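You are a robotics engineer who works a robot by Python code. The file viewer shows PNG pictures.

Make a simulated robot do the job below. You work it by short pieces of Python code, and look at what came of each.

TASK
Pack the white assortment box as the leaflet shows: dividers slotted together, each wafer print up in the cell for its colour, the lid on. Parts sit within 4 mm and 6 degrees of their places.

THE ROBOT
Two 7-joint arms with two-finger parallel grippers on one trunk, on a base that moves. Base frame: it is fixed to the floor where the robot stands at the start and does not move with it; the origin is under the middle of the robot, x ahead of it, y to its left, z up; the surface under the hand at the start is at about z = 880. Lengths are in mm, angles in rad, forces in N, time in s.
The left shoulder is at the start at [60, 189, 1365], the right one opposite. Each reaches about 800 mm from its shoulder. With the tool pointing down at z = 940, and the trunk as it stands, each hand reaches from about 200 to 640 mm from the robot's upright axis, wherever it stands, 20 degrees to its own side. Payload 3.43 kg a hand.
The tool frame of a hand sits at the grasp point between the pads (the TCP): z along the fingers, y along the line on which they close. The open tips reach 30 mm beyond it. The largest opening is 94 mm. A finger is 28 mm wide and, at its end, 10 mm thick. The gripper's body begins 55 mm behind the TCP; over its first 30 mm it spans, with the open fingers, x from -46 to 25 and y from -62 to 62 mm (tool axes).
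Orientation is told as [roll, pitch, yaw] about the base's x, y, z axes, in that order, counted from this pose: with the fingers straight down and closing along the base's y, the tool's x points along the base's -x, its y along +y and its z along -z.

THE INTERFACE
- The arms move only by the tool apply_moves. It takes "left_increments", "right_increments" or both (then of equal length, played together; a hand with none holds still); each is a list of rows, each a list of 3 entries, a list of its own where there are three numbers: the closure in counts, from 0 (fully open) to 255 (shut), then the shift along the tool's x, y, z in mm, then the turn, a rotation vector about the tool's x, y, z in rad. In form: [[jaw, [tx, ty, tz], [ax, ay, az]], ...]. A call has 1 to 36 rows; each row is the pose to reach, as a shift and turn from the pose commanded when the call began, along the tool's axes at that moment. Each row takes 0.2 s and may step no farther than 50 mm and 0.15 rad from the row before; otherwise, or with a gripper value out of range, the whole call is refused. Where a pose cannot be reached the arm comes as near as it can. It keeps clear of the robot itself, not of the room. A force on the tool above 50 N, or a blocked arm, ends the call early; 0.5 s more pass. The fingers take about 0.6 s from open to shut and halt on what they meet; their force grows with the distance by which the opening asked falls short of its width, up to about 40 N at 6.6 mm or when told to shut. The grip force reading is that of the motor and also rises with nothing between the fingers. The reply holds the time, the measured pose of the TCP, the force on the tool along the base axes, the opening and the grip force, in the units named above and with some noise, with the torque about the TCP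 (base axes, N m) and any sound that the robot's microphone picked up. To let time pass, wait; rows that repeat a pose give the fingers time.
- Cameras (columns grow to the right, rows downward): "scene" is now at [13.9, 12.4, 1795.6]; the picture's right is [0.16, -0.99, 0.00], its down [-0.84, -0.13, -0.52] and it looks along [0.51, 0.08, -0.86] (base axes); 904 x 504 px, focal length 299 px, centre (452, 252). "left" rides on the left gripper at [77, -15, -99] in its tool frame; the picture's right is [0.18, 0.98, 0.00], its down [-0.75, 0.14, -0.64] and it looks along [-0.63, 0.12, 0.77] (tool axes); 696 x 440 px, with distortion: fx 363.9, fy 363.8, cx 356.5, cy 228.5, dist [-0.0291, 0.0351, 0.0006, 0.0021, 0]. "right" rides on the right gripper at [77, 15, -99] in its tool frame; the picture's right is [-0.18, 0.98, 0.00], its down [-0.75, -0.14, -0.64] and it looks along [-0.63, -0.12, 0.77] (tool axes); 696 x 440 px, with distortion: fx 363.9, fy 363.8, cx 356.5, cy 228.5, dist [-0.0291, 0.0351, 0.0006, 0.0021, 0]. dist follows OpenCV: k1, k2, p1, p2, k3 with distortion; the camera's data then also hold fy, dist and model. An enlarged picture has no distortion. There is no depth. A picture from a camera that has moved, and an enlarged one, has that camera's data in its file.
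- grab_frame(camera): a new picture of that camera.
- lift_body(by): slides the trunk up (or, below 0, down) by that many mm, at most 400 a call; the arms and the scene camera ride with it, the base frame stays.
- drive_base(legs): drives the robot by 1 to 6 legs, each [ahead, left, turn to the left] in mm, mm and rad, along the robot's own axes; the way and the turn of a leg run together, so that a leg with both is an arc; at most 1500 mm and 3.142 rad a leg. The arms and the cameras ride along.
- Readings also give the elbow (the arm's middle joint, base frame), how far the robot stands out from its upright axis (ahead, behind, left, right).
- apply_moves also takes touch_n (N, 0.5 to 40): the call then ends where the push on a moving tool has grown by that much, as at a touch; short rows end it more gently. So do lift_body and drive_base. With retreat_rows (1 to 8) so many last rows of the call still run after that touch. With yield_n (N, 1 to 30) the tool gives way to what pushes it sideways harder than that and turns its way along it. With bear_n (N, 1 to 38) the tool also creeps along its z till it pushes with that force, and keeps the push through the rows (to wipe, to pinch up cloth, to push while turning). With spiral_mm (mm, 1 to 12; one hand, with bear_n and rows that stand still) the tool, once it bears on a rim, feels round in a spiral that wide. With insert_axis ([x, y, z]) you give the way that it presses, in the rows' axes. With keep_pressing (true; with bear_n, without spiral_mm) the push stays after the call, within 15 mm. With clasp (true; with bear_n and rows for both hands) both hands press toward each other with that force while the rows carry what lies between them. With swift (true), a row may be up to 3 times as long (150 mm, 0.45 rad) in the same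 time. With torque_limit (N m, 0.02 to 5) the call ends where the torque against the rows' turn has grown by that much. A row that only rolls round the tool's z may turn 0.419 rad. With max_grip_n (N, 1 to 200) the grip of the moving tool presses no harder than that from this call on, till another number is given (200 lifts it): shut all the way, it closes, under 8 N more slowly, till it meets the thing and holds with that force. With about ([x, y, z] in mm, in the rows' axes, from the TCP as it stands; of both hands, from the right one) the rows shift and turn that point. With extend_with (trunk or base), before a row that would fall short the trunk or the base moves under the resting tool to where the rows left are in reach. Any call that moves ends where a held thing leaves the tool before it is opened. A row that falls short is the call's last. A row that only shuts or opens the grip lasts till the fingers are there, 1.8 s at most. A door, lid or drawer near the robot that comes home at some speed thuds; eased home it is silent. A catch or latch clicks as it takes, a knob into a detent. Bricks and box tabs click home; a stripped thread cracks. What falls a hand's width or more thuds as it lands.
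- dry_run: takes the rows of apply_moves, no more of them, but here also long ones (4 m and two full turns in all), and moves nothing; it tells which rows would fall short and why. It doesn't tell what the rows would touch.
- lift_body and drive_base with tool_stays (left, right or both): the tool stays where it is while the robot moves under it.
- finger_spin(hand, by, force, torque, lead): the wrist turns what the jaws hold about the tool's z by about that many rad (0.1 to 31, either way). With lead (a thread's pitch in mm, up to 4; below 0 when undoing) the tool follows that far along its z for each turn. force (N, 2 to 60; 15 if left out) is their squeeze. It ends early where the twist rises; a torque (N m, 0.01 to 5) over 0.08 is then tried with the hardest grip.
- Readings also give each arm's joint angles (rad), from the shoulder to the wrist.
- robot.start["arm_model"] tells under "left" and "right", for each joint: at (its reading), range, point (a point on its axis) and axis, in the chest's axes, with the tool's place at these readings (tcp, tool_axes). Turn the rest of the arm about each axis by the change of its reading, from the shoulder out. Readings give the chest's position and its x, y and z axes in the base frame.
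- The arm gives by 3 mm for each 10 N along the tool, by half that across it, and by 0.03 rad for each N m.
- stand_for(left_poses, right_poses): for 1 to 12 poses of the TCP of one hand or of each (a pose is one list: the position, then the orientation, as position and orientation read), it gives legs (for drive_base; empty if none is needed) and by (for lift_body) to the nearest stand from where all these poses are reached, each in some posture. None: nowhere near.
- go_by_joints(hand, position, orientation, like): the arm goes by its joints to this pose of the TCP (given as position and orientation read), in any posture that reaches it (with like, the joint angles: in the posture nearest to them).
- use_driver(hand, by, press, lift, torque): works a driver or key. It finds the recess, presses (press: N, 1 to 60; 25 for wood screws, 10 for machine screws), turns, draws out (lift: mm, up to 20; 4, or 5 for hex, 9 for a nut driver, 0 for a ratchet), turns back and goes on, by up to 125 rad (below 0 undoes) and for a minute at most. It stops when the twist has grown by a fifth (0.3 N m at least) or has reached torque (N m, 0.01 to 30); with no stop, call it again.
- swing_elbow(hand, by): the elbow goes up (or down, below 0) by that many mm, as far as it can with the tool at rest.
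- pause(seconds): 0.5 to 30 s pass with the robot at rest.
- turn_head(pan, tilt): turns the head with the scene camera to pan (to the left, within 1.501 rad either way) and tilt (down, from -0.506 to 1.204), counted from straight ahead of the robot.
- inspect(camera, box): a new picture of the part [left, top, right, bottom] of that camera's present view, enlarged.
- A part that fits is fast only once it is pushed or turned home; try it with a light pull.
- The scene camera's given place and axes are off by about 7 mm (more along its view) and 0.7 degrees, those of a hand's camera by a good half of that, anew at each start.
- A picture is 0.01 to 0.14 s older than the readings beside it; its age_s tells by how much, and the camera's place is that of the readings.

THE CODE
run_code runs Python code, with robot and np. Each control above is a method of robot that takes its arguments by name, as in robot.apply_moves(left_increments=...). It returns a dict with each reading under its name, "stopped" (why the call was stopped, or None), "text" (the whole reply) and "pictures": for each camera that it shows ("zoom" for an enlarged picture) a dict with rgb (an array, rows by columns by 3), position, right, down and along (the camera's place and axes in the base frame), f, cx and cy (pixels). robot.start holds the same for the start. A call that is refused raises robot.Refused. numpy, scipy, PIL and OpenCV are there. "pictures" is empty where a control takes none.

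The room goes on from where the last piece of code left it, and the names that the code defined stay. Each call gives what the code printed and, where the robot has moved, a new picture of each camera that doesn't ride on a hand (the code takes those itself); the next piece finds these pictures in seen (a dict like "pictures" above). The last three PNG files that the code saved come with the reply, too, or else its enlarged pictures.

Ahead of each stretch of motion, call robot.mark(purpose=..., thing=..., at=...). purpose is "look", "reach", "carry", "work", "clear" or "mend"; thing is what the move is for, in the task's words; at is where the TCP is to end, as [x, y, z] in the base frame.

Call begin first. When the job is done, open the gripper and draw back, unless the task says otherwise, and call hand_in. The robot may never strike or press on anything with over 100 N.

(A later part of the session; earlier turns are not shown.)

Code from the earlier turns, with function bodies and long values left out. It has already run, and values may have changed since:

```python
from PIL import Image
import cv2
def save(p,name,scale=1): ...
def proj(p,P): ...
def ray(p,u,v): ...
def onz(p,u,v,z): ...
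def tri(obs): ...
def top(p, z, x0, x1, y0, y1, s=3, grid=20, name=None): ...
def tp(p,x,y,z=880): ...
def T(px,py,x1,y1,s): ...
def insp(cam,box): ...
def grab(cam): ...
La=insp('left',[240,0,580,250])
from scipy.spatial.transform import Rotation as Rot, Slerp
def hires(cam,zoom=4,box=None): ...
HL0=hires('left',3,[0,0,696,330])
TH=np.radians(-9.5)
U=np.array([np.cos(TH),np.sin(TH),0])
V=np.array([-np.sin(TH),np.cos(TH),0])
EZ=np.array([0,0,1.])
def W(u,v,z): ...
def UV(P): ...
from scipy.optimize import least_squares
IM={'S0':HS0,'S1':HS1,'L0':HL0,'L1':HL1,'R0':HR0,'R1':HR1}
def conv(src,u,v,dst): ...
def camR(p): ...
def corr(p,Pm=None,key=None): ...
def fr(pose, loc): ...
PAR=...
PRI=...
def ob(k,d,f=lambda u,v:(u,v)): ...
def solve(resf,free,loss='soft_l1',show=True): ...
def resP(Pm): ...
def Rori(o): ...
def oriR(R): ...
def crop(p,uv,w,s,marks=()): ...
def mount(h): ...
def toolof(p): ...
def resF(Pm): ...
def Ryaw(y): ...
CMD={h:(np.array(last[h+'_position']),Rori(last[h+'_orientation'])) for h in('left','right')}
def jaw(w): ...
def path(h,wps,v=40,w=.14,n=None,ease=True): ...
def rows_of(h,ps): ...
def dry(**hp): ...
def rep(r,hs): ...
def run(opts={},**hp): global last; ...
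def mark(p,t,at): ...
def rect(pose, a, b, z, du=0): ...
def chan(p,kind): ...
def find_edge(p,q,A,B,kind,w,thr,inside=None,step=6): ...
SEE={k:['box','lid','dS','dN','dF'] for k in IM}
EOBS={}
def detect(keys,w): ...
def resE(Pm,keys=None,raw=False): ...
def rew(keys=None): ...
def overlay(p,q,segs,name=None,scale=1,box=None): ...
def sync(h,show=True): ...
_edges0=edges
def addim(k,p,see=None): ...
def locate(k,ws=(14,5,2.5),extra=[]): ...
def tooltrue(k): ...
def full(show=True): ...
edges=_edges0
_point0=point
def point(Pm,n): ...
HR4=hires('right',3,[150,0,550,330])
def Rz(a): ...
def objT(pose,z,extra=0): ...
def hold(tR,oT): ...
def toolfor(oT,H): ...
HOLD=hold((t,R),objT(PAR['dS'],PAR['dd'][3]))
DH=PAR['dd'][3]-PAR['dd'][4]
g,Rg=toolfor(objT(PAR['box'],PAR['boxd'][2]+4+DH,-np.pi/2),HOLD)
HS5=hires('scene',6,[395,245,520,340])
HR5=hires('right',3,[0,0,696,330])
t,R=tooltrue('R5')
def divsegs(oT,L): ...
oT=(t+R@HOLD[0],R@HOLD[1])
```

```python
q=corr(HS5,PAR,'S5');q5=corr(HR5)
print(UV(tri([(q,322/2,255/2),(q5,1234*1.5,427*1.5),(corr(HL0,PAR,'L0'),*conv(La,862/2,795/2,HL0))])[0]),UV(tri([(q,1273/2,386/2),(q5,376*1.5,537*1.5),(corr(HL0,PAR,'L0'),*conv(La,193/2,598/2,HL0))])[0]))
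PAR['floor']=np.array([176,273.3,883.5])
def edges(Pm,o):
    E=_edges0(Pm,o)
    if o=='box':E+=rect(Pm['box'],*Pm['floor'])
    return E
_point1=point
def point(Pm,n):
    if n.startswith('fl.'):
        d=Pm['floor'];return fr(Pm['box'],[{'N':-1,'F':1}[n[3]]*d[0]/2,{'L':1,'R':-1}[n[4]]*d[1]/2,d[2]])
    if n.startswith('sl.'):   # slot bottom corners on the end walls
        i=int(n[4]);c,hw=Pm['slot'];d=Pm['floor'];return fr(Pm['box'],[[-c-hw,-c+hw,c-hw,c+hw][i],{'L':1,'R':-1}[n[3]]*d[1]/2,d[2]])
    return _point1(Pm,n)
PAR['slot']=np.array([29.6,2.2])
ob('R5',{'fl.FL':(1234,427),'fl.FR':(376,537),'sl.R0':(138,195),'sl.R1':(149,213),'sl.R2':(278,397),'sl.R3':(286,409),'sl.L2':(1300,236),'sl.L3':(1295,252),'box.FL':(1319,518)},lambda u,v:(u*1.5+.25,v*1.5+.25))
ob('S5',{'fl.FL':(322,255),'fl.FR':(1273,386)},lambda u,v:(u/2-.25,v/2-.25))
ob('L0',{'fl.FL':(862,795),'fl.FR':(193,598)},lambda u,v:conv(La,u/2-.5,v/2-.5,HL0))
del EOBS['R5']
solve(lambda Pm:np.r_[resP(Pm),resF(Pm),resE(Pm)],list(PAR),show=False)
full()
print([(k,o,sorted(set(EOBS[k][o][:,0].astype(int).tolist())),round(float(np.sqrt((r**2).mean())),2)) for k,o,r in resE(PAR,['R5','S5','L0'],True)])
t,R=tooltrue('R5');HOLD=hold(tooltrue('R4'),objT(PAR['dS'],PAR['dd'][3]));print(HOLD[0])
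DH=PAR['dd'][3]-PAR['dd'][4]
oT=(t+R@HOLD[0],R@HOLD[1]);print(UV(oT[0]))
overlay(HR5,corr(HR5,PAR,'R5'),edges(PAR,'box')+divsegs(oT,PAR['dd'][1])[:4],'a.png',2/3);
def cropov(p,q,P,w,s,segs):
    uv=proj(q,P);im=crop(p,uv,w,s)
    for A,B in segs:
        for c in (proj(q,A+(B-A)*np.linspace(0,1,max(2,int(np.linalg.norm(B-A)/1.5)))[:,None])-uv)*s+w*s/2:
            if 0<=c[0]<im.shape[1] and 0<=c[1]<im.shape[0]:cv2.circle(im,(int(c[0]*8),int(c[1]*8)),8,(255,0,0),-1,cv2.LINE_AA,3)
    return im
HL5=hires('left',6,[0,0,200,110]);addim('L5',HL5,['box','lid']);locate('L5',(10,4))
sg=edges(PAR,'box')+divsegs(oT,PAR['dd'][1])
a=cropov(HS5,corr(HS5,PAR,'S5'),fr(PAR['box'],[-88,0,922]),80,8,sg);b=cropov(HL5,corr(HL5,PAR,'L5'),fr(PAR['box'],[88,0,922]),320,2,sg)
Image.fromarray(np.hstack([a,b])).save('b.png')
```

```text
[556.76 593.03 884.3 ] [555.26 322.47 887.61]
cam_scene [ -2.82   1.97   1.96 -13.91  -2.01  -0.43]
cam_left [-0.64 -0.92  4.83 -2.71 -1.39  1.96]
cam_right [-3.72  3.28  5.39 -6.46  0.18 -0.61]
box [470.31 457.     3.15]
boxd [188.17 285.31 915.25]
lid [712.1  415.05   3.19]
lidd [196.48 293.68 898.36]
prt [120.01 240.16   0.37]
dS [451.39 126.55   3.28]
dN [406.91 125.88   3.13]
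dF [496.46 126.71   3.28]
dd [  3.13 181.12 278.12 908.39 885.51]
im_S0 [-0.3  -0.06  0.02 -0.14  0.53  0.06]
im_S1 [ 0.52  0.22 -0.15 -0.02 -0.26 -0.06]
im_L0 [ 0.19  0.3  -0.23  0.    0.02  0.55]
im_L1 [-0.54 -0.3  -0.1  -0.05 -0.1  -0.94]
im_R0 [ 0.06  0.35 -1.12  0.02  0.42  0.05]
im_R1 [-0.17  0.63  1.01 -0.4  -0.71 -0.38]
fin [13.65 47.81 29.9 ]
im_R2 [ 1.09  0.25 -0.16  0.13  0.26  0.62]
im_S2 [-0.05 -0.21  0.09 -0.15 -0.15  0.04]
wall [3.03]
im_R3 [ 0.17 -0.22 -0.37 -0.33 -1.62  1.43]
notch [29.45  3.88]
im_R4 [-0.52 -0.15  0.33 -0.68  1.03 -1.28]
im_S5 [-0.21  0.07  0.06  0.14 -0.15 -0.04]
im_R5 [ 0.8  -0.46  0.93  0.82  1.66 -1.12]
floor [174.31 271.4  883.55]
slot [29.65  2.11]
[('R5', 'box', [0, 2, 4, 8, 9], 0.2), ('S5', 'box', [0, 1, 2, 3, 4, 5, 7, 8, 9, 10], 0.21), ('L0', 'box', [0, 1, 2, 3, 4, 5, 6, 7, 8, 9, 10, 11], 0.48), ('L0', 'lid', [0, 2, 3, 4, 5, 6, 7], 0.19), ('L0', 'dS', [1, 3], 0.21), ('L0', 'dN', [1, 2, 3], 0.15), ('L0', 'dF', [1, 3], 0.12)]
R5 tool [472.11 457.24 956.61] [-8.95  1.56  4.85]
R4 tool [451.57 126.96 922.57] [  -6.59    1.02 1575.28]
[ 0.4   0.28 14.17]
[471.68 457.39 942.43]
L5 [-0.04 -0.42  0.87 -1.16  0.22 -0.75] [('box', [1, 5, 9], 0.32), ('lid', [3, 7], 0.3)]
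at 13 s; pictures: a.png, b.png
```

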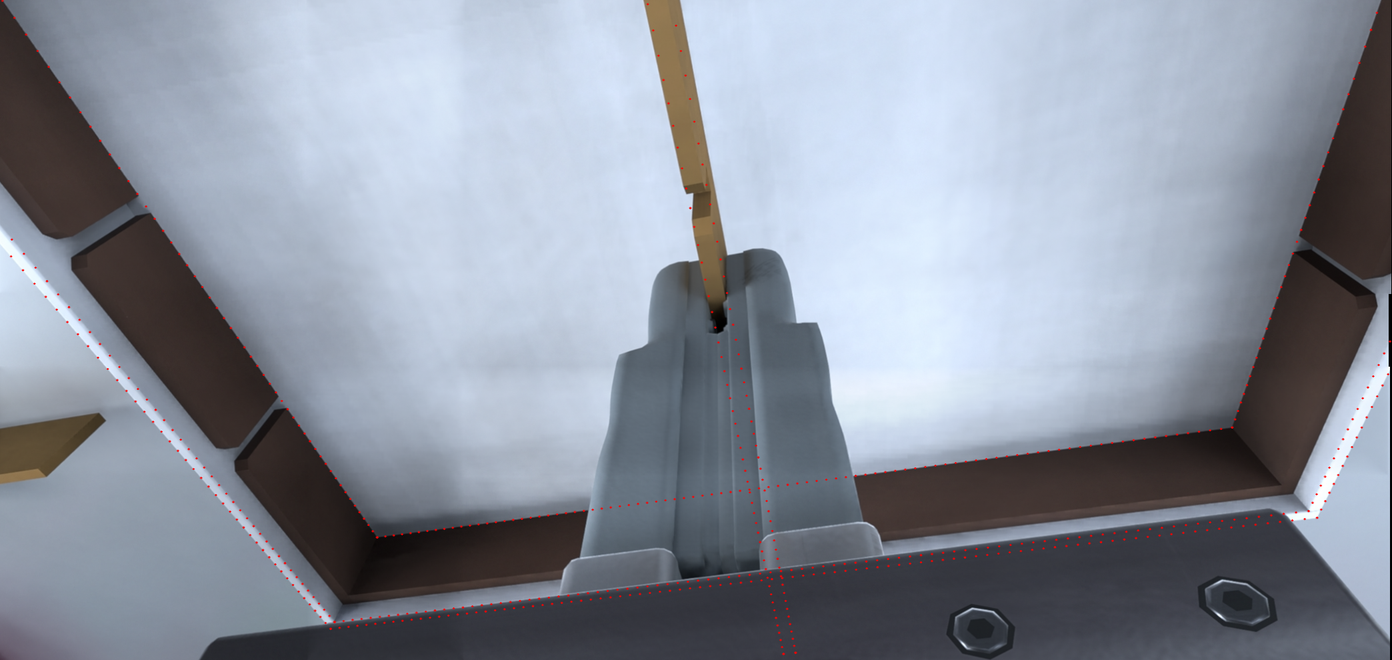

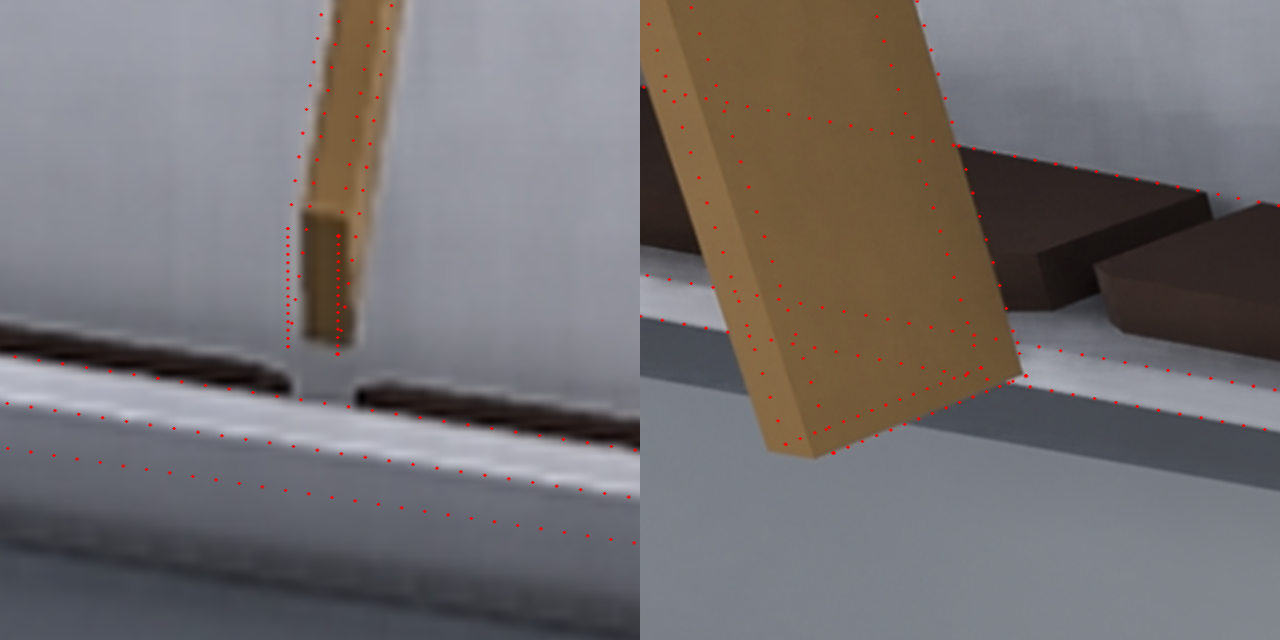

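```python
def uncrop(k,P,w,s,uv): return proj(corr(IM[k],PAR,k),P)+(np.array(uv,float)-w*s/2)/s
def fitobj(oT,obs,sig=(1,1,1,10,10,10)):
    def T(x): return oT[0]+oT[1]@x[:3],oT[1]@Rot.from_rotvec(x[3:]*1e-3).as_matrix()
    def f(x):
        p,R=T(x);return np.concatenate([(proj(corr(IM[k],PAR,k),p+R@np.array(l,float))-uv)/s for k,l,uv,s in obs]+[x/np.array(sig)])
    s=least_squares(f,np.zeros(6));print('fit',s.x,'res',s.fun);return T(s.x)
L=PAR['dd'][1]/2;Pa=fr(PAR['box'],[-88,0,922]);Pb=fr(PAR['box'],[88,0,922]);c,hw=PAR['notch']
obs=[('S5',[0,-L,0],uncrop('S5',Pa,80,8,(325.5,211.5)),.4),('S5',[0,-L,-DH],uncrop('S5',Pa,80,8,(328,343.5)),.4),
('L5',[1.5,L,0],uncrop('L5',Pb,320,2,(129,451)),1.5),('L5',[-1.5,L,0],uncrop('L5',Pb,320,2,(176,459)),1.5),('L5',[-1.5,L,-DH],uncrop('L5',Pb,320,2,(383,375)),1.5),
('R5',[0,-c-hw,0],np.array([588.5+450,276]),2),('R5',[0,-c+hw,0],np.array([605+450,350]),2)]
oT2=fitobj(oT,obs)
def inbox(P): b=objT(PAR['box'],0);return b[1].T@(P-b[0])
for l in([0,-L,-DH],[0,L,-DH],[0,0,0]):print(inbox(oT2[0]+oT2[1]@l))
print('inner half',PAR['boxd'][0]/2-PAR['wall'])
```

```text
fit [ 0.38  0.09  1.82 -6.01  3.96  3.74] res [-0.28  2.55 -1.78 -1.05  1.85 -0.36  1.5  -0.34 -2.71  1.22 -0.95  0.92
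 -1.55  0.6   0.38  0.09  1.82 -0.6   0.4   0.37]
[-89.24  -0.33 921.96]
[ 91.87   0.43 920.78]
[  1.47   0.01 944.25]
inner half [91.06]
at 13 s; pictures: none, as the robot has not moved
```

```python
DH=22.2
oT2=fitobj(oT,[(k,[l[0],l[1],-DH if l[2] else 0],uv,s) for k,l,uv,s in obs])
HOLD=hold((t,R),oT2);CMD['right']=(t,R)
g=t-U*1.35-EZ*4
r=run(right=[(t-U*1.35-EZ*2,R,255),(g,R,255)])
sync('right')
NI=[6]
def lookdiv(L,ends,cams):
    n=NI[0];NI[0]+=1
    addim(f'R{n}',hires('right',3,[0,0,696,330]),['box']);locate(f'R{n}',(9,4,2.5));t,R=tooltrue(f'R{n}')
    oT=(t+R@HOLD[0],R@HOLD[1]);sg=edges(PAR,'box')[:8]+divsegs(oT,L)
    addim(f'S{n}',hires('scene',6,[395,245,520,340]),['box']);locate(f'S{n}',(6,3))
    if 'L' in cams: addim(f'L{n}',hires('left',6,[0,0,280,110]),['box','lid']);locate(f'L{n}',(12,4))
    ims=[cropov(IM[f'{c}{n}'],corr(IM[f'{c}{n}'],PAR,f'{c}{n}'),P,*((80,8) if c=='S' else (320,2)),sg) for P,c in zip(ends,cams)]
    Image.fromarray(np.hstack(ims)).save('b.png')
    for l in([0,-L/2,-DH],[0,L/2,-DH],[0,0,0]):print(inbox(oT[0]+oT[1]@l))
    return t,R,oT
t,R,oT=lookdiv(PAR['dd'][1],[Pa,Pb],'SL')
```

```text
fit [ 0.3  -0.05  2.04 -6.68  8.54  5.4 ] res [ 0.    2.8  -1.99 -1.89  2.31 -0.66  1.92 -0.65 -3.63  1.68 -1.03  0.67
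 -1.54  0.44  0.3  -0.05  2.04 -0.67  0.85  0.54]
right uvz [469.75 457.4  952.7 ] ori [-0.009, 0.002, 0.006] cmd [470.76 457.24 952.61] F [ 0.58  0.2  -0.4 ] M [ 0.01 -0.01 -0.01] w 2.1 g 39.7
  t 13.8 chest z 1364.0 ["right joints allow a turn about the tool's z of: [2.269, -3.665]"]
right cam-derived [470.08 455.63 953.28] [-9.93 -0.27  3.66] minus cmd [-0.67 -1.62  0.67]
R6 [ 1.33 -0.38 -0.35  0.48  1.79 -1.15] [('box', [0, 2, 4, 6, 8, 9, 10], 0.23)]
R6 tool [469.81 457.24 953.25] [-9.23  0.1   5.69]
S6 [-0.17  0.02 -0.11  0.08 -0.05  0.13] [('box', [0, 1, 2, 3, 4, 5, 6, 7, 8, 9, 10], 0.71)]
L6 [ 0.76 -0.28  0.62 -1.35  0.73 -0.49] [('box', [1, 2, 5, 6, 9], 0.29), ('lid', [3, 7], 0.26)]
[-91.63  -0.39 919.44]
[ 89.47   0.83 918.4 ]
[ -0.95   0.09 941.12]
at 14 s; pictures: scene, b.png
```

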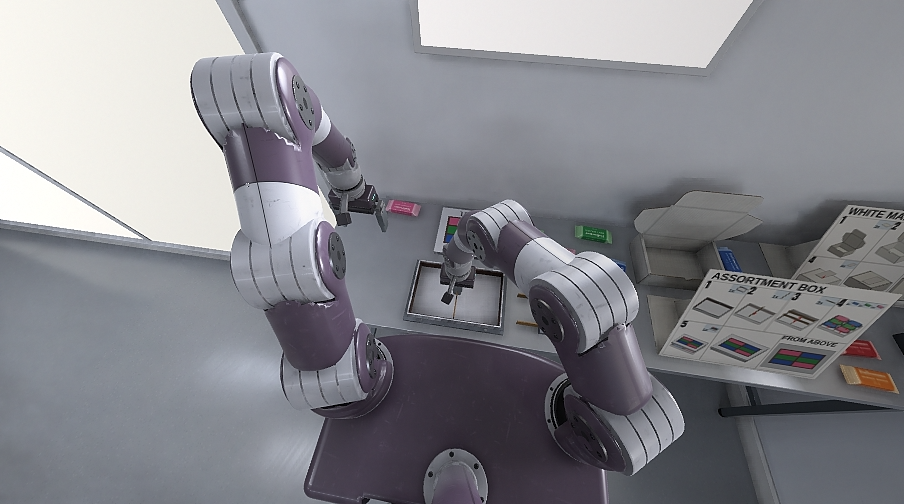

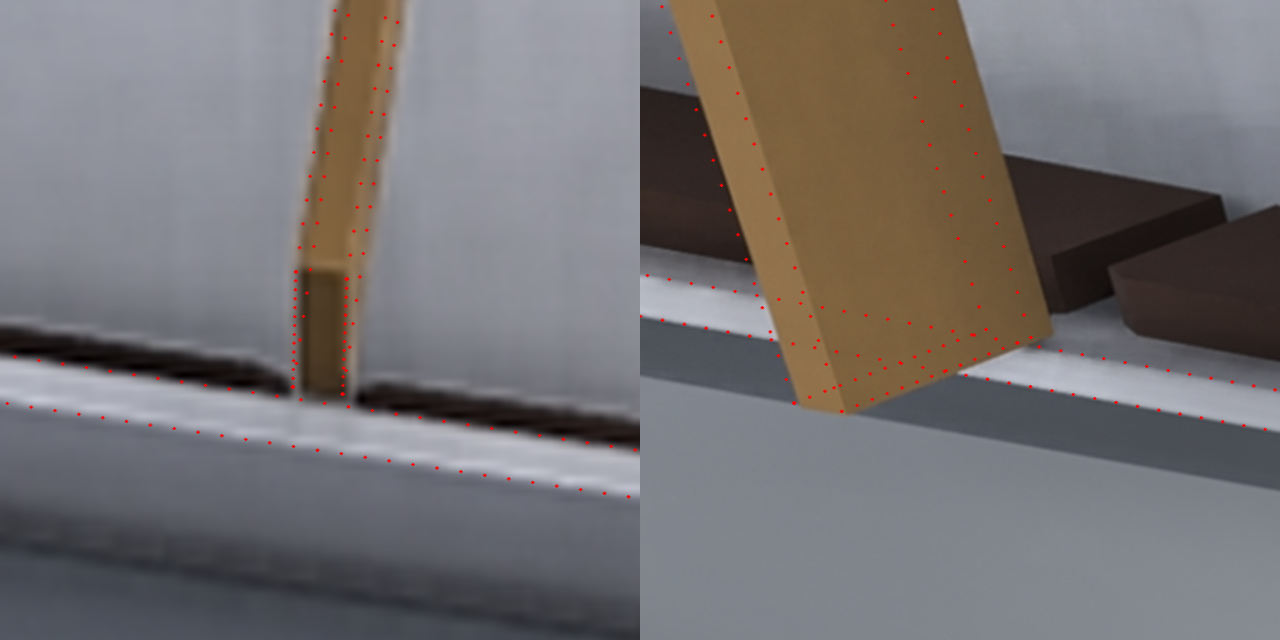

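```python
CMD['right']=(t,R)
piv=oT[0]+oT[1]@[0,-PAR['dd'][1]/2,-DH]
def about(t,R,piv,rv,sh):
    Q=Rot.from_rotvec(rv).as_matrix();return piv+Q@(t-piv)+sh,Q@R
seq=[(.015,0,0),(.028,.4,0),(.028,1.6,.3),(.014,1.6,2.5),(-.002,1.5,5.3),(-.003,1.2,9),(-.003,1.1,13),(-.003,1.1,18),(-.003,1.1,23),(-.003,1.1,27.5),(-.003,1.1,31),(-.003,1.1,33),(-.003,1.1,34.5),(-.003,1.1,36),(-.003,1.1,37)]
ps=[(*about(t,R,piv,V*a,U*s-EZ*d),255) for a,s,d in seq]
mark('work','short divider',ps[-1][0])
r=run(dict(touch_n=10),right=ps);sync('right')
Pa=fr(PAR['box'],[-88,0,908]);Pb=fr(PAR['box'],[88,0,903])
t,R,oT=lookdiv(PAR['dd'][1],[Pa,Pb],'SL')
```

```text
right uvz [470.83 457.59 922.1 ] ori [-0.002, -0.001, 0.004] cmd [470.83 457.59 922.1 ] F [-0.12  1.3  -0.2 ] M [ 0.02 -0.04 -0.04] w 2.1 g 39.9
  t 17.2 chest z 1363.9 ["right joints allow a turn about the tool's z of: [2.269, -3.665]", "stopped in row 15 (right hand): the force on the tool changed by as much as was asked; the commanded pose now lies on the row's line, as far along as the tool got"]
right cam-derived [472.02 456.55 923.  ] [-3.51 -0.62  4.66] minus cmd [ 1.19 -1.03  0.9 ]
R7 [-0.43 -0.02  0.59  2.41  1.8   3.11] [('box', [0, 4, 8, 9, 10], 0.39)]
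R7 tool [472.12 456.35 922.37] [0.25 1.13 3.44]
S7 [-0.24  0.29 -0.31 -0.4  -0.09  0.21] [('box', [0, 1, 2, 3, 4, 5, 6, 7, 8, 9, 10], 0.72)]
L7 [ 2.45 -0.4  -2.79 -3.5  -0.56 -1.32] [('box', [1, 2, 5, 6, 9], 0.41), ('lid', [3, 7], 2.11)]
[-89.36  -0.77 888.65]
[ 91.75   0.06 887.43]
[  1.34  -0.69 910.24]
at 17 s; pictures: scene, b.png
```

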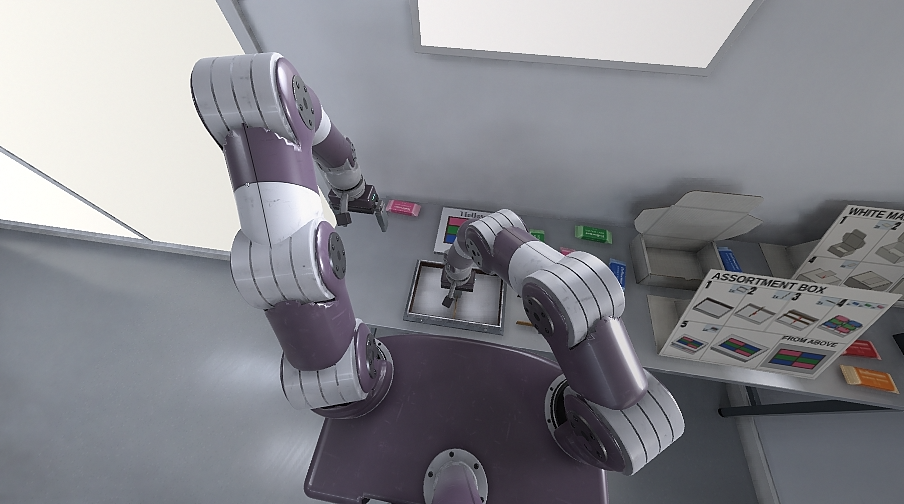

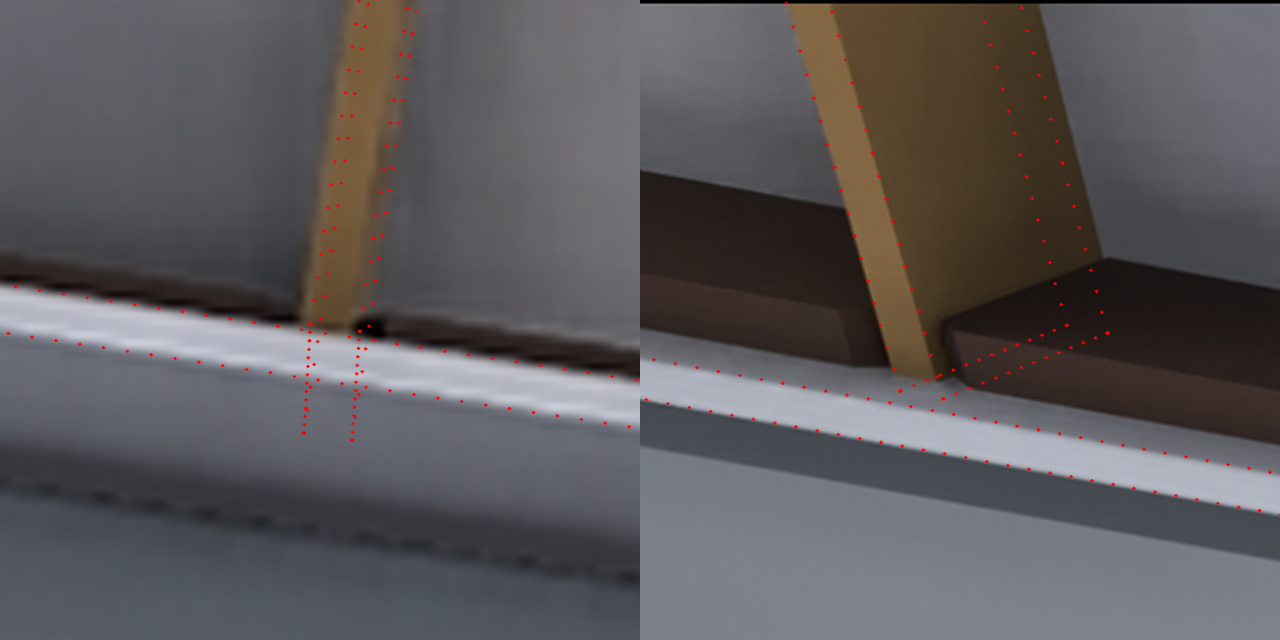

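```python
CMD['right']=(t-U*.6+V*.5,R);t0,R0_=CMD['right']
mark('clear','short divider',t0+EZ*35)
r=run(right=[(t0,R0_,jaw(20)),(t0+EZ*8,R0_,jaw(20)),(t0+EZ*35,R0_,jaw(20))])
g=fr(PAR['dF'],[0,23,922.5]);Rg=Ryaw(np.pi/2+.0032)
mark('reach','long divider',g)
r=run(right=path('right',[(t0+EZ*55-V*40,Ryaw(.15),jaw(22)),(g+EZ*50,Rg,jaw(22)),(g,Rg,jaw(22))],v=32))
sync('right')
HR8=hires('right',3,[0,0,696,400]);addim('R8',HR8,['dN','dF','lid']);locate('R8');t,R=tooltrue('R8');NI[0]=9
overlay(HR8,corr(HR8,PAR,'R8'),sum([edges(PAR,o) for o in ['dN','dF','lid','box']],[]),'a.png',2/3);
```

```text
right uvz [468.02 459.24 955.8 ] ori [-0.003, 0.0, 0.005] cmd [471.52 456.85 957.37] F [ 0.89  0.15 -0.2 ] M [ 0.   -0.01 -0.01] w 20.1 g 0.1
  t 18.5 chest z 1364.0 ["right joints allow a turn about the tool's z of: [2.269, -3.665]"]
right uvz [495.73 152.51 923.9 ] ori [0.0, 0.005, 1.569] cmd [496.39 149.71 922.5 ] F [ 0.51 -0.02 -0.3 ] M [-0.01 -0.01  0.  ] w 22.8 g 0.0
  t 22.5 chest z 1364.9 ["right joints allow a turn about the tool's z of: [4.712, -4.014]"]
right cam-derived [496.82 150.1  924.7 ] [   0.82    6.31 1569.92] minus cmd [0.44 0.39 2.2 ]
R8 [-0.07 -0.29  0.87 -1.57 -0.08 -0.52] [('dN', [1, 3], 0.18), ('dF', [1, 3], 0.2), ('lid', [0], 0.16)]
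R8 tool [497.   150.56 923.96] [   0.14    4.84 1570.26]
at 23 s; pictures: scene, a.png
```

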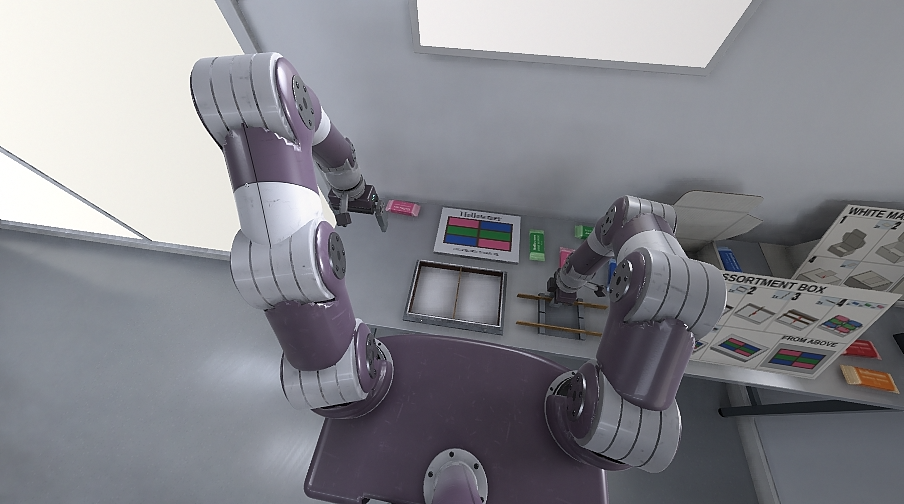

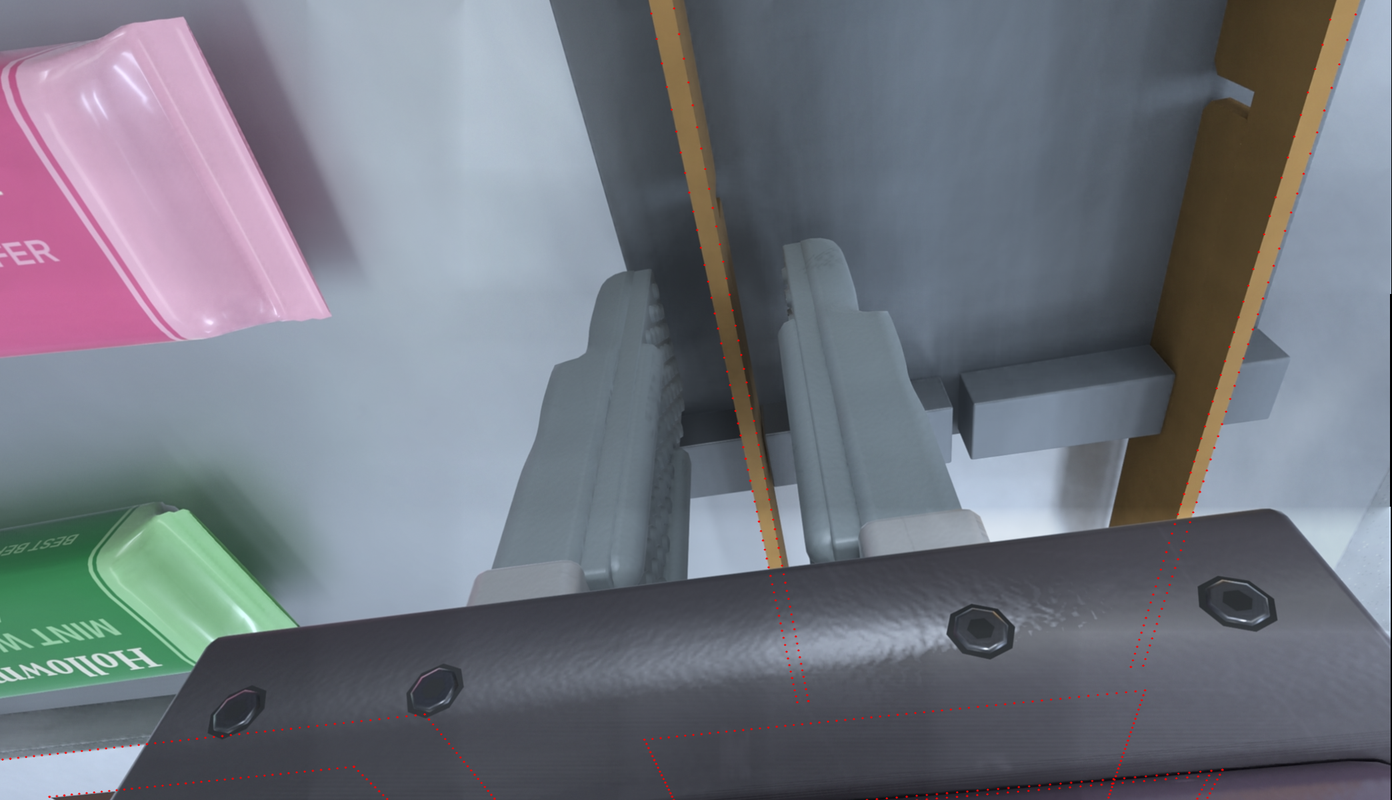

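```python
CMD['right']=(t,R)
r=run(right=[(t-U*.5-EZ*1,Rz(.003)@R,jaw(14)),(t-U*.5-EZ*1,Rz(.003)@R,255)])
addim('R9',hires('right',3,[0,0,696,330]),['dN','dF']);locate('R9');t,R=tooltrue('R9')
HOLD=hold((t,R),objT(PAR['dF'],PAR['dd'][3]));print(HOLD[0])
HS9=hires('scene',6,[380,190,640,350]);addim('S9',HS9,['lid','dN']);locate('S9',(6,3))
NI[0]=10
_edges1=edges
def edges(Pm,o):
    if o=='dS2': d=Pm['dd'];return rect(Pm[o][:3],d[1],d[0],Pm[o][3])
    if o in('dF2','dN2'): d=Pm['dd'];return rect(Pm[o][:3],d[0],d[2],Pm[o][3])
    return _edges1(Pm,o)
BOX0=PAR['box'].copy();PAR['dS2']=np.r_[BOX0,908.];PRI['dS2']=(PAR['dS2'].copy(),np.array([.5,2,10,.5]))
SEE['S9']=['lid','dN','box','dS2'];locate('S9',(4,3),['box','dS2']);print(BOX0,PAR['box'],PAR['dS2'])
save(HS9,'a.png')
```

```text
right uvz [494.89 150.24 924.1 ] ori [0.0, 0.004, 1.578] cmd [496.5  150.56 922.96] F [-1.07 -0.28  1.3 ] M [-0.03  0.04 -0.02] w 2.2 g 40.0
  t 23.0 chest z 1364.9 ["right joints allow a turn about the tool's z of: [4.712, -4.014]"]
R9 [ 0.34  0.13 -0.23 -0.94 -1.05  1.86] [('dN', [1, 3], 0.12), ('dF', [1, 3], 0.54)]
R9 tool [496.36 150.62 923.45] [   0.76    3.81 1576.3 ]
[23.85  0.02 15.15]
S9 [-0.    0.18 -0.05  0.32 -0.19 -0.1 ] [('lid', [0, 1, 2, 3, 4, 5, 6, 7], 0.12), ('dN', [1, 2, 3], 0.08)]
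S9 [ 0.02  0.08 -0.09  0.22 -0.22 -0.06] [('lid', [0, 1, 2, 3, 4, 5, 6, 7], 0.12), ('dN', [1, 2, 3], 0.07), ('box', [0, 1, 2, 3, 4, 5, 7, 8, 9, 10], 0.32), ('dS2', [0, 2], 0.65)]
[470.31 457.     3.15] [471.27 457.05   3.36] [470.31 456.5    7.72 908.01]
at 23 s; pictures: scene, a.png
```

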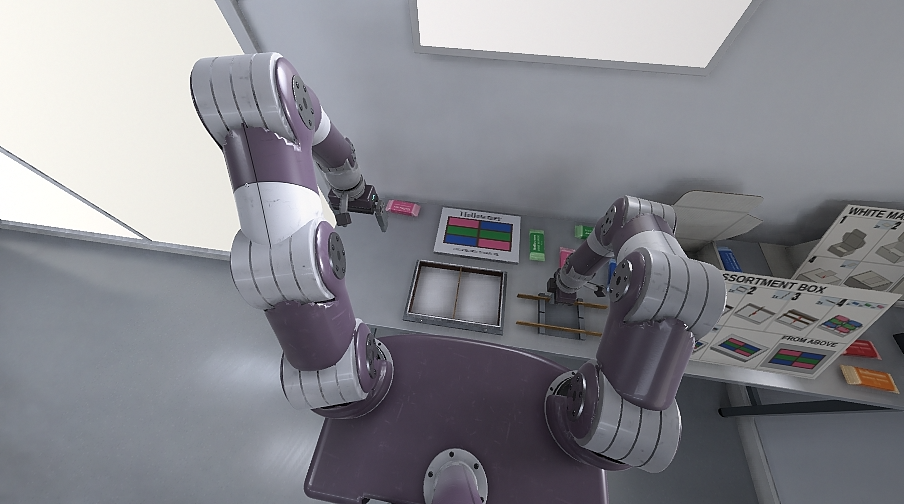

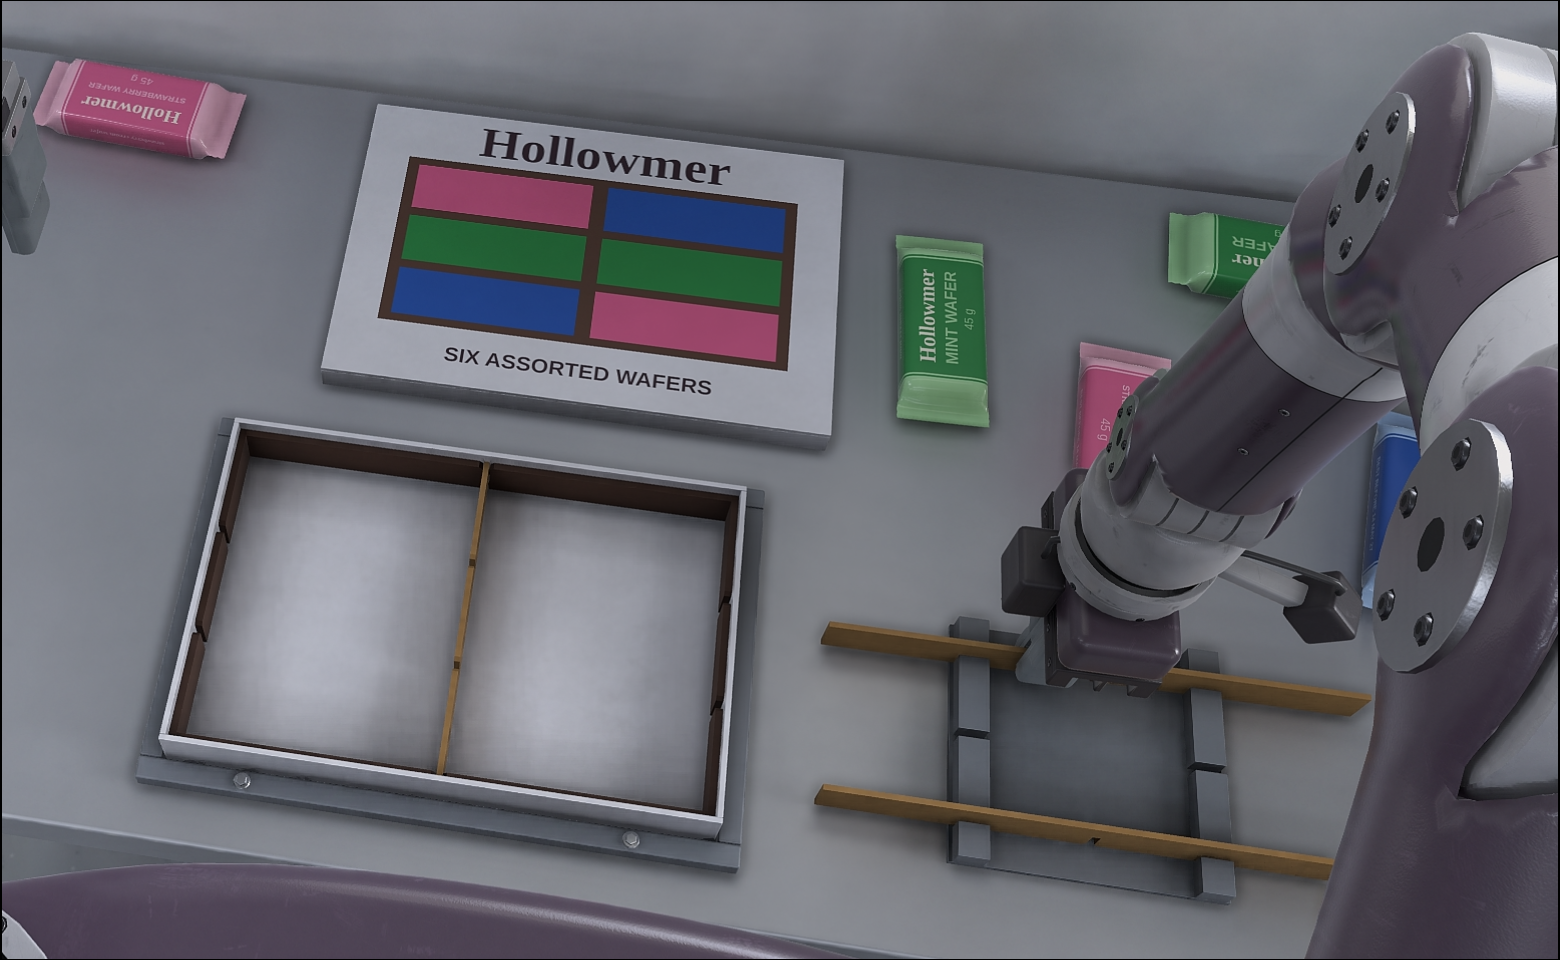

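```python
DH=24.;LL=PAR['dd'][2]
def longpose(du,dv,zleft,tilt):
    b=objT(PAR['box'],0);Ro=b[1]@Rot.from_rotvec([-tilt,0,0]).as_matrix()
    return b[0]+b[1]@[du,LL/2+dv,zleft]-Ro@[0,LL/2,-DH],Ro
CMD['right']=(t,R);RIM=PAR['boxd'][2]
g,Rg=toolfor(longpose(29.6,-2,RIM+2.5,.016),HOLD)
mark('carry','long divider',g-EZ*36)
r=run(right=[(t+EZ*7,R,255)]+path('right',[(t+EZ*58,R,255),(g+EZ*22-V*15,Rg,255),(g,Rg,255)],v=34))
sync('right')
Pa=fr(PAR['box'],[29.6,138,920]);Pb=fr(PAR['box'],[29.6,-138,920])
def lookdiv(L,ends,see):
    n=NI[0];NI[0]+=1
    addim(f'R{n}',hires('right',3,[0,0,696,330]),see);locate(f'R{n}',(12,4,2.5));t,R=tooltrue(f'R{n}')
    oT=(t+R@HOLD[0],R@HOLD[1]);sg=edges(PAR,'box')[:8]+divsegs(oT,L)
    addim(f'S{n}',hires('scene',6,[395,245,520,340]),['box']);locate(f'S{n}',(6,3))
    ims=[cropov(IM[f'S{n}'],corr(IM[f'S{n}'],PAR,f'S{n}'),P,80,8,sg) for P in ends]
    Image.fromarray(np.hstack(ims)).save('b.png')
    overlay(IM[f'R{n}'],corr(IM[f'R{n}'],PAR,f'R{n}'),sum([edges(PAR,o) for o in see],[])+divsegs(oT,L)[:4],'a.png',.55)
    for l in([0,-L/2,-DH],[0,L/2,-DH],[0,0,0]):print(inbox(oT[0]+oT[1]@l))
    return t,R,oT
t,R,oT=lookdiv(LL,[Pa,Pb],['box','dS2'])
```

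```text
right uvz [499.39 479.6  957.3 ] ori [-0.002, 0.022, 1.578] cmd [500.77 479.7  958.65] F [-0.15  0.28  0.8 ] M [-0.01  0.02  0.  ] w 2.0 g 40.3
  t 27.1 chest z 1362.8 ["right joints allow a turn about the tool's z of: [3.84, -2.094]"]
right cam-derived [500.57 478.45 958.55] [  -0.02   21.76 1576.08] minus cmd [-0.21 -1.25 -0.1 ]
R10 [ 0.29 -0.75  1.27 -1.78  1.31 -1.36] [('box', [1, 3, 5, 7, 9, 10, 11], 0.51), ('dS2', [2], 0.9)]
R10 tool [500.21 478.9  957.21] [  -0.19   19.99 1577.96]
S10 [-0.26  0.08  0.02  0.16 -0.16 -0.15] [('box', [0, 1, 2, 3, 4, 5, 6, 7, 8, 9, 10], 0.68)]
[  29.33 -141.83  920.8 ]
[ 28.89 136.26 916.3 ]
[ 29.08  -2.4  942.54]
at 27 s; pictures: scene, b.png, a.png
```

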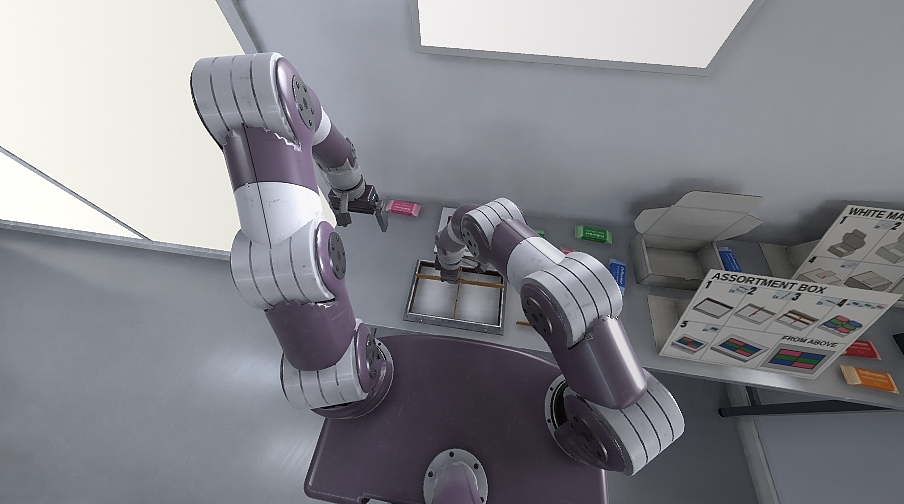

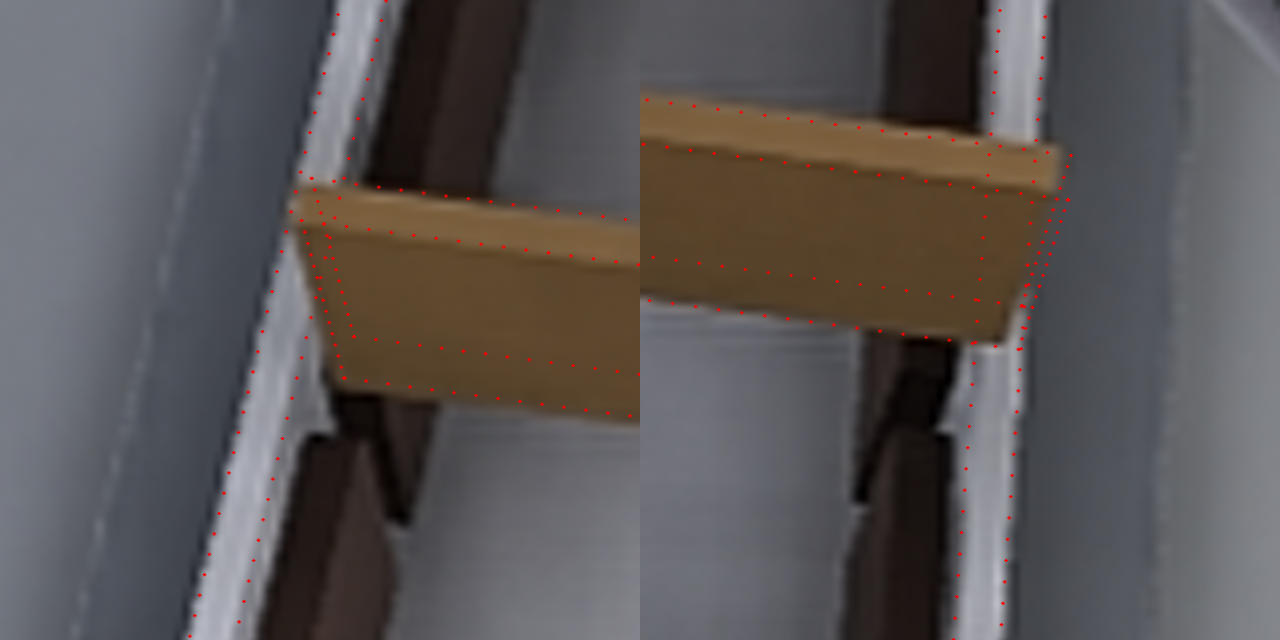

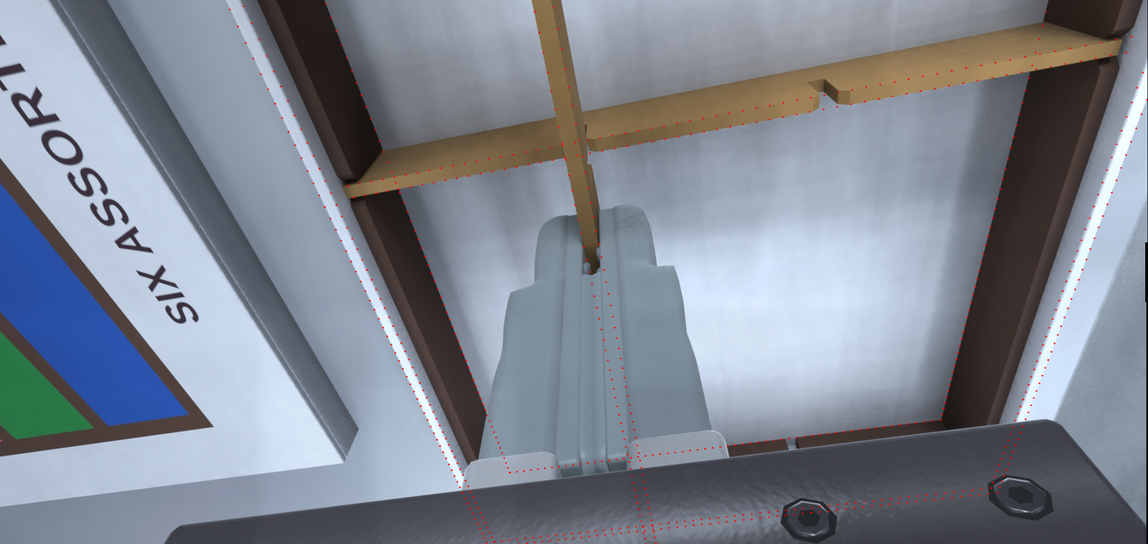

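```python
def insert_long(t,R,oT,du,dv,dyaw=0):
    CMD['right']=(t,R)
    piv=oT[0]+oT[1]@[0,LL/2,-DH];tilt=((oT[0]+oT[1]@[0,-LL/2,-DH])[2]-piv[2])/LL
    seq=[(0,.3*dv,913),(0,dv+.5,912.5),(.5,dv+.5,912),(1,dv+.5,911.3)]+[(1,dv+.1,z) for z in(908,904.5,900,895,890.5,887,884.5,882.5,881,879.5,878.5)]
    ps=[]
    for a,s,z in seq:
        p,Rr=about(t,R,piv,U*a*tilt,V*s+U*du+EZ*(z-piv[2]));ps.append((p,Rz(dyaw)@Rr,255))
    mark('work','long divider',ps[-4][0])
    return run(dict(touch_n=14),right=ps)
r=insert_long(t,R,oT,.45,1.9,-.001);sync('right')
Pa=fr(PAR['box'],[29.6,136,902]);Pb=fr(PAR['box'],[29.6,-136,902])
t,R,oT=lookdiv(LL,[Pa,Pb],['box','dS2'])
```

```text
right uvz [501.13 480.1  923.  ] ori [-0.002, 0.007, 1.575] cmd [500.66 480.25 917.56] F [-1.91 -0.72 12.9 ] M [-0.25  0.07 -0.05] w 2.0 g 39.5
  t 30.3 chest z 1363.5 ["right joints allow a turn about the tool's z of: [3.84, -2.094]"]
right cam-derived [501.45 481.2  923.53] [  -4.75    4.41 1573.53] minus cmd [0.79 0.94 5.97]
R11 [ 0.51 -1.32 -0.84 -0.26 -1.28 -2.58] [('box', [1, 5, 9, 11], 0.29), ('dS2', [2], 0.67)]
R11 tool [500.85 479.75 923.34] [  -7.39    4.64 1574.68]
S11 [-0.14  0.01  0.04  0.32  0.24  0.44] [('box', [0, 1, 2, 3, 4, 5, 6, 7, 8, 9, 10], 0.65)]
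[  29.72 -140.4   884.41]
[ 30.18 137.72 884.19]
[ 29.75  -1.32 908.3 ]
at 30 s; pictures: scene, b.png, a.png
```

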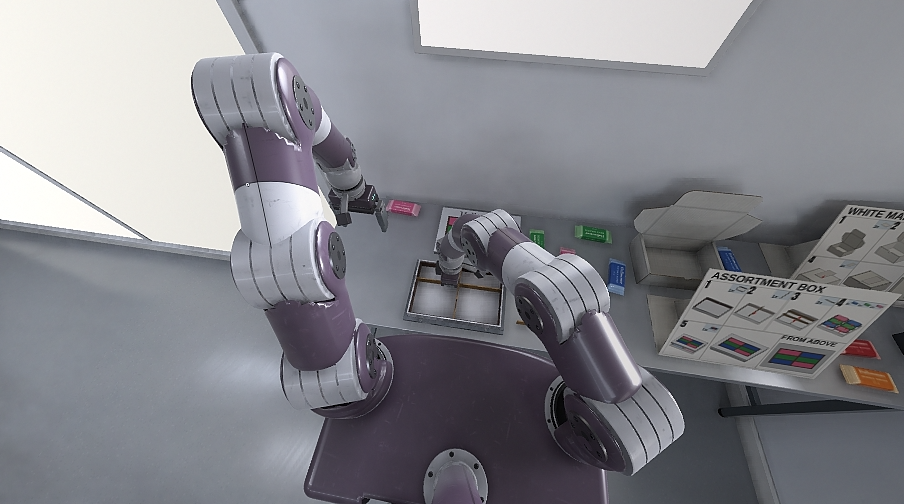

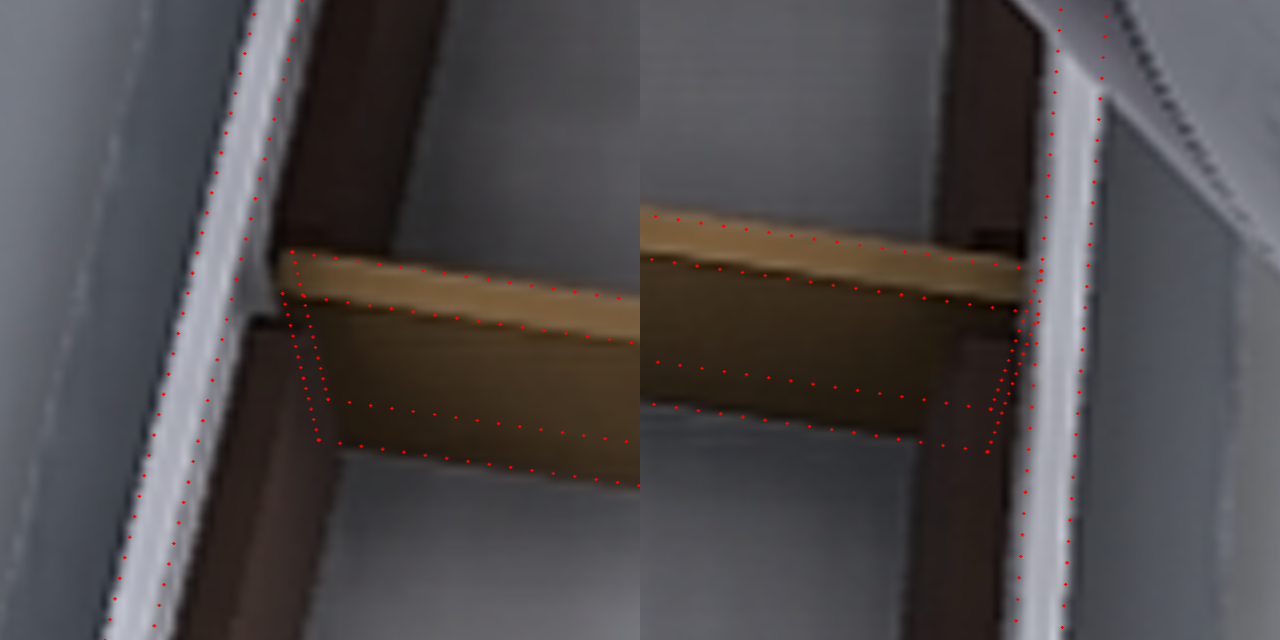

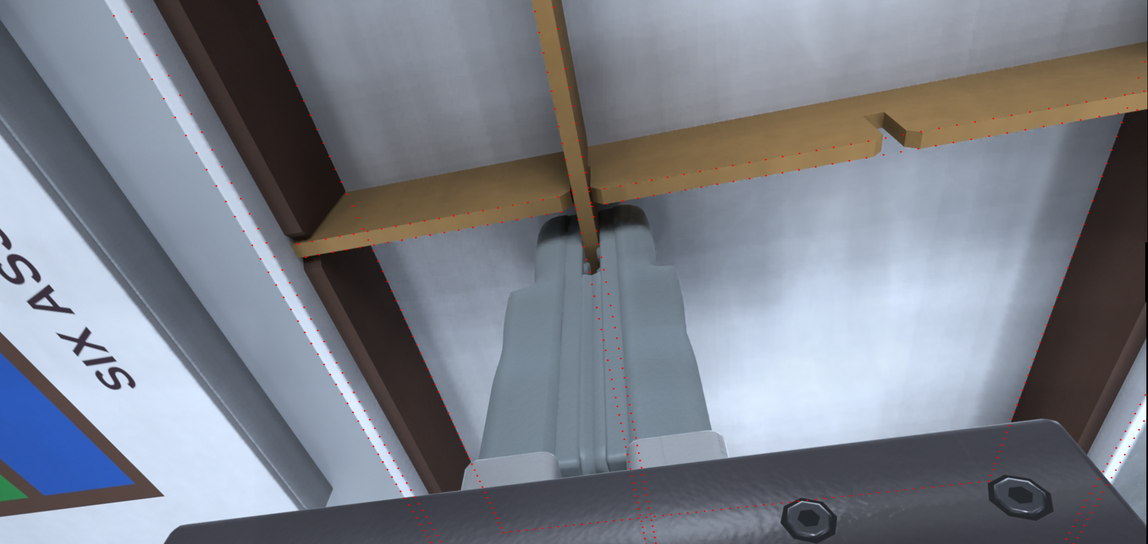

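```python
t0,R0_=CMD['right']
mark('clear','long divider',t0+EZ*38)
r=run(right=[(t0+EZ*4,R0_,jaw(20)),(t0+EZ*5,R0_,jaw(20)),(t0+EZ*16,R0_,jaw(20)),(t0+EZ*38,R0_,jaw(20))])
g=fr(PAR['dN'],[0,23,922.5]);Rg=Ryaw(np.pi/2+.0032)
mark('reach','long divider',g)
r=run(right=path('right',[(t0+EZ*58-V*40,Rg,jaw(22)),(g+EZ*50,Rg,jaw(22)),(g,Rg,jaw(22))],v=34))
sync('right')
addim('R12',hires('right',3,[0,0,696,400]),['dN','lid']);locate('R12');t,R=tooltrue('R12');NI[0]=13
overlay(IM['R12'],corr(IM['R12'],PAR,'R12'),sum([edges(PAR,o) for o in ['dN','lid','box']],[]),'a.png',.55);
```

```text
right uvz [498.85 480.42 955.8 ] ori [-0.002, 0.007, 1.575] cmd [500.66 480.25 955.56] F [-0.02 -0.51  0.  ] M [ 0.01  0.   -0.02] w 19.8 g 0.0
  t 31.6 chest z 1363.4 ["right joints allow a turn about the tool's z of: [3.84, -2.094]"]
right uvz [406.05 149.77 921.8 ] ori [-0.002, 0.003, 1.574] cmd [406.84 148.88 922.5 ] F [-0.13 -1.04  0.2 ] M [0.02 0.02 0.03] w 23.2 g 0.0
  t 35.3 chest z 1363.5 ["right joints allow a turn about the tool's z of: [6.283, -4.014]"]
right cam-derived [407.27 147.84 922.29] [  -1.8     4.43 1573.84] minus cmd [ 0.43 -1.04 -0.21]
R12 [ 0.45  0.1  -0.06 -0.2  -0.09  0.18] [('dN', [1, 3], 0.13), ('lid', [0], 0.12)]
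R12 tool [406.85 147.97 922.42] [  -1.79    4.23 1573.64]
at 35 s; pictures: scene, a.png
```

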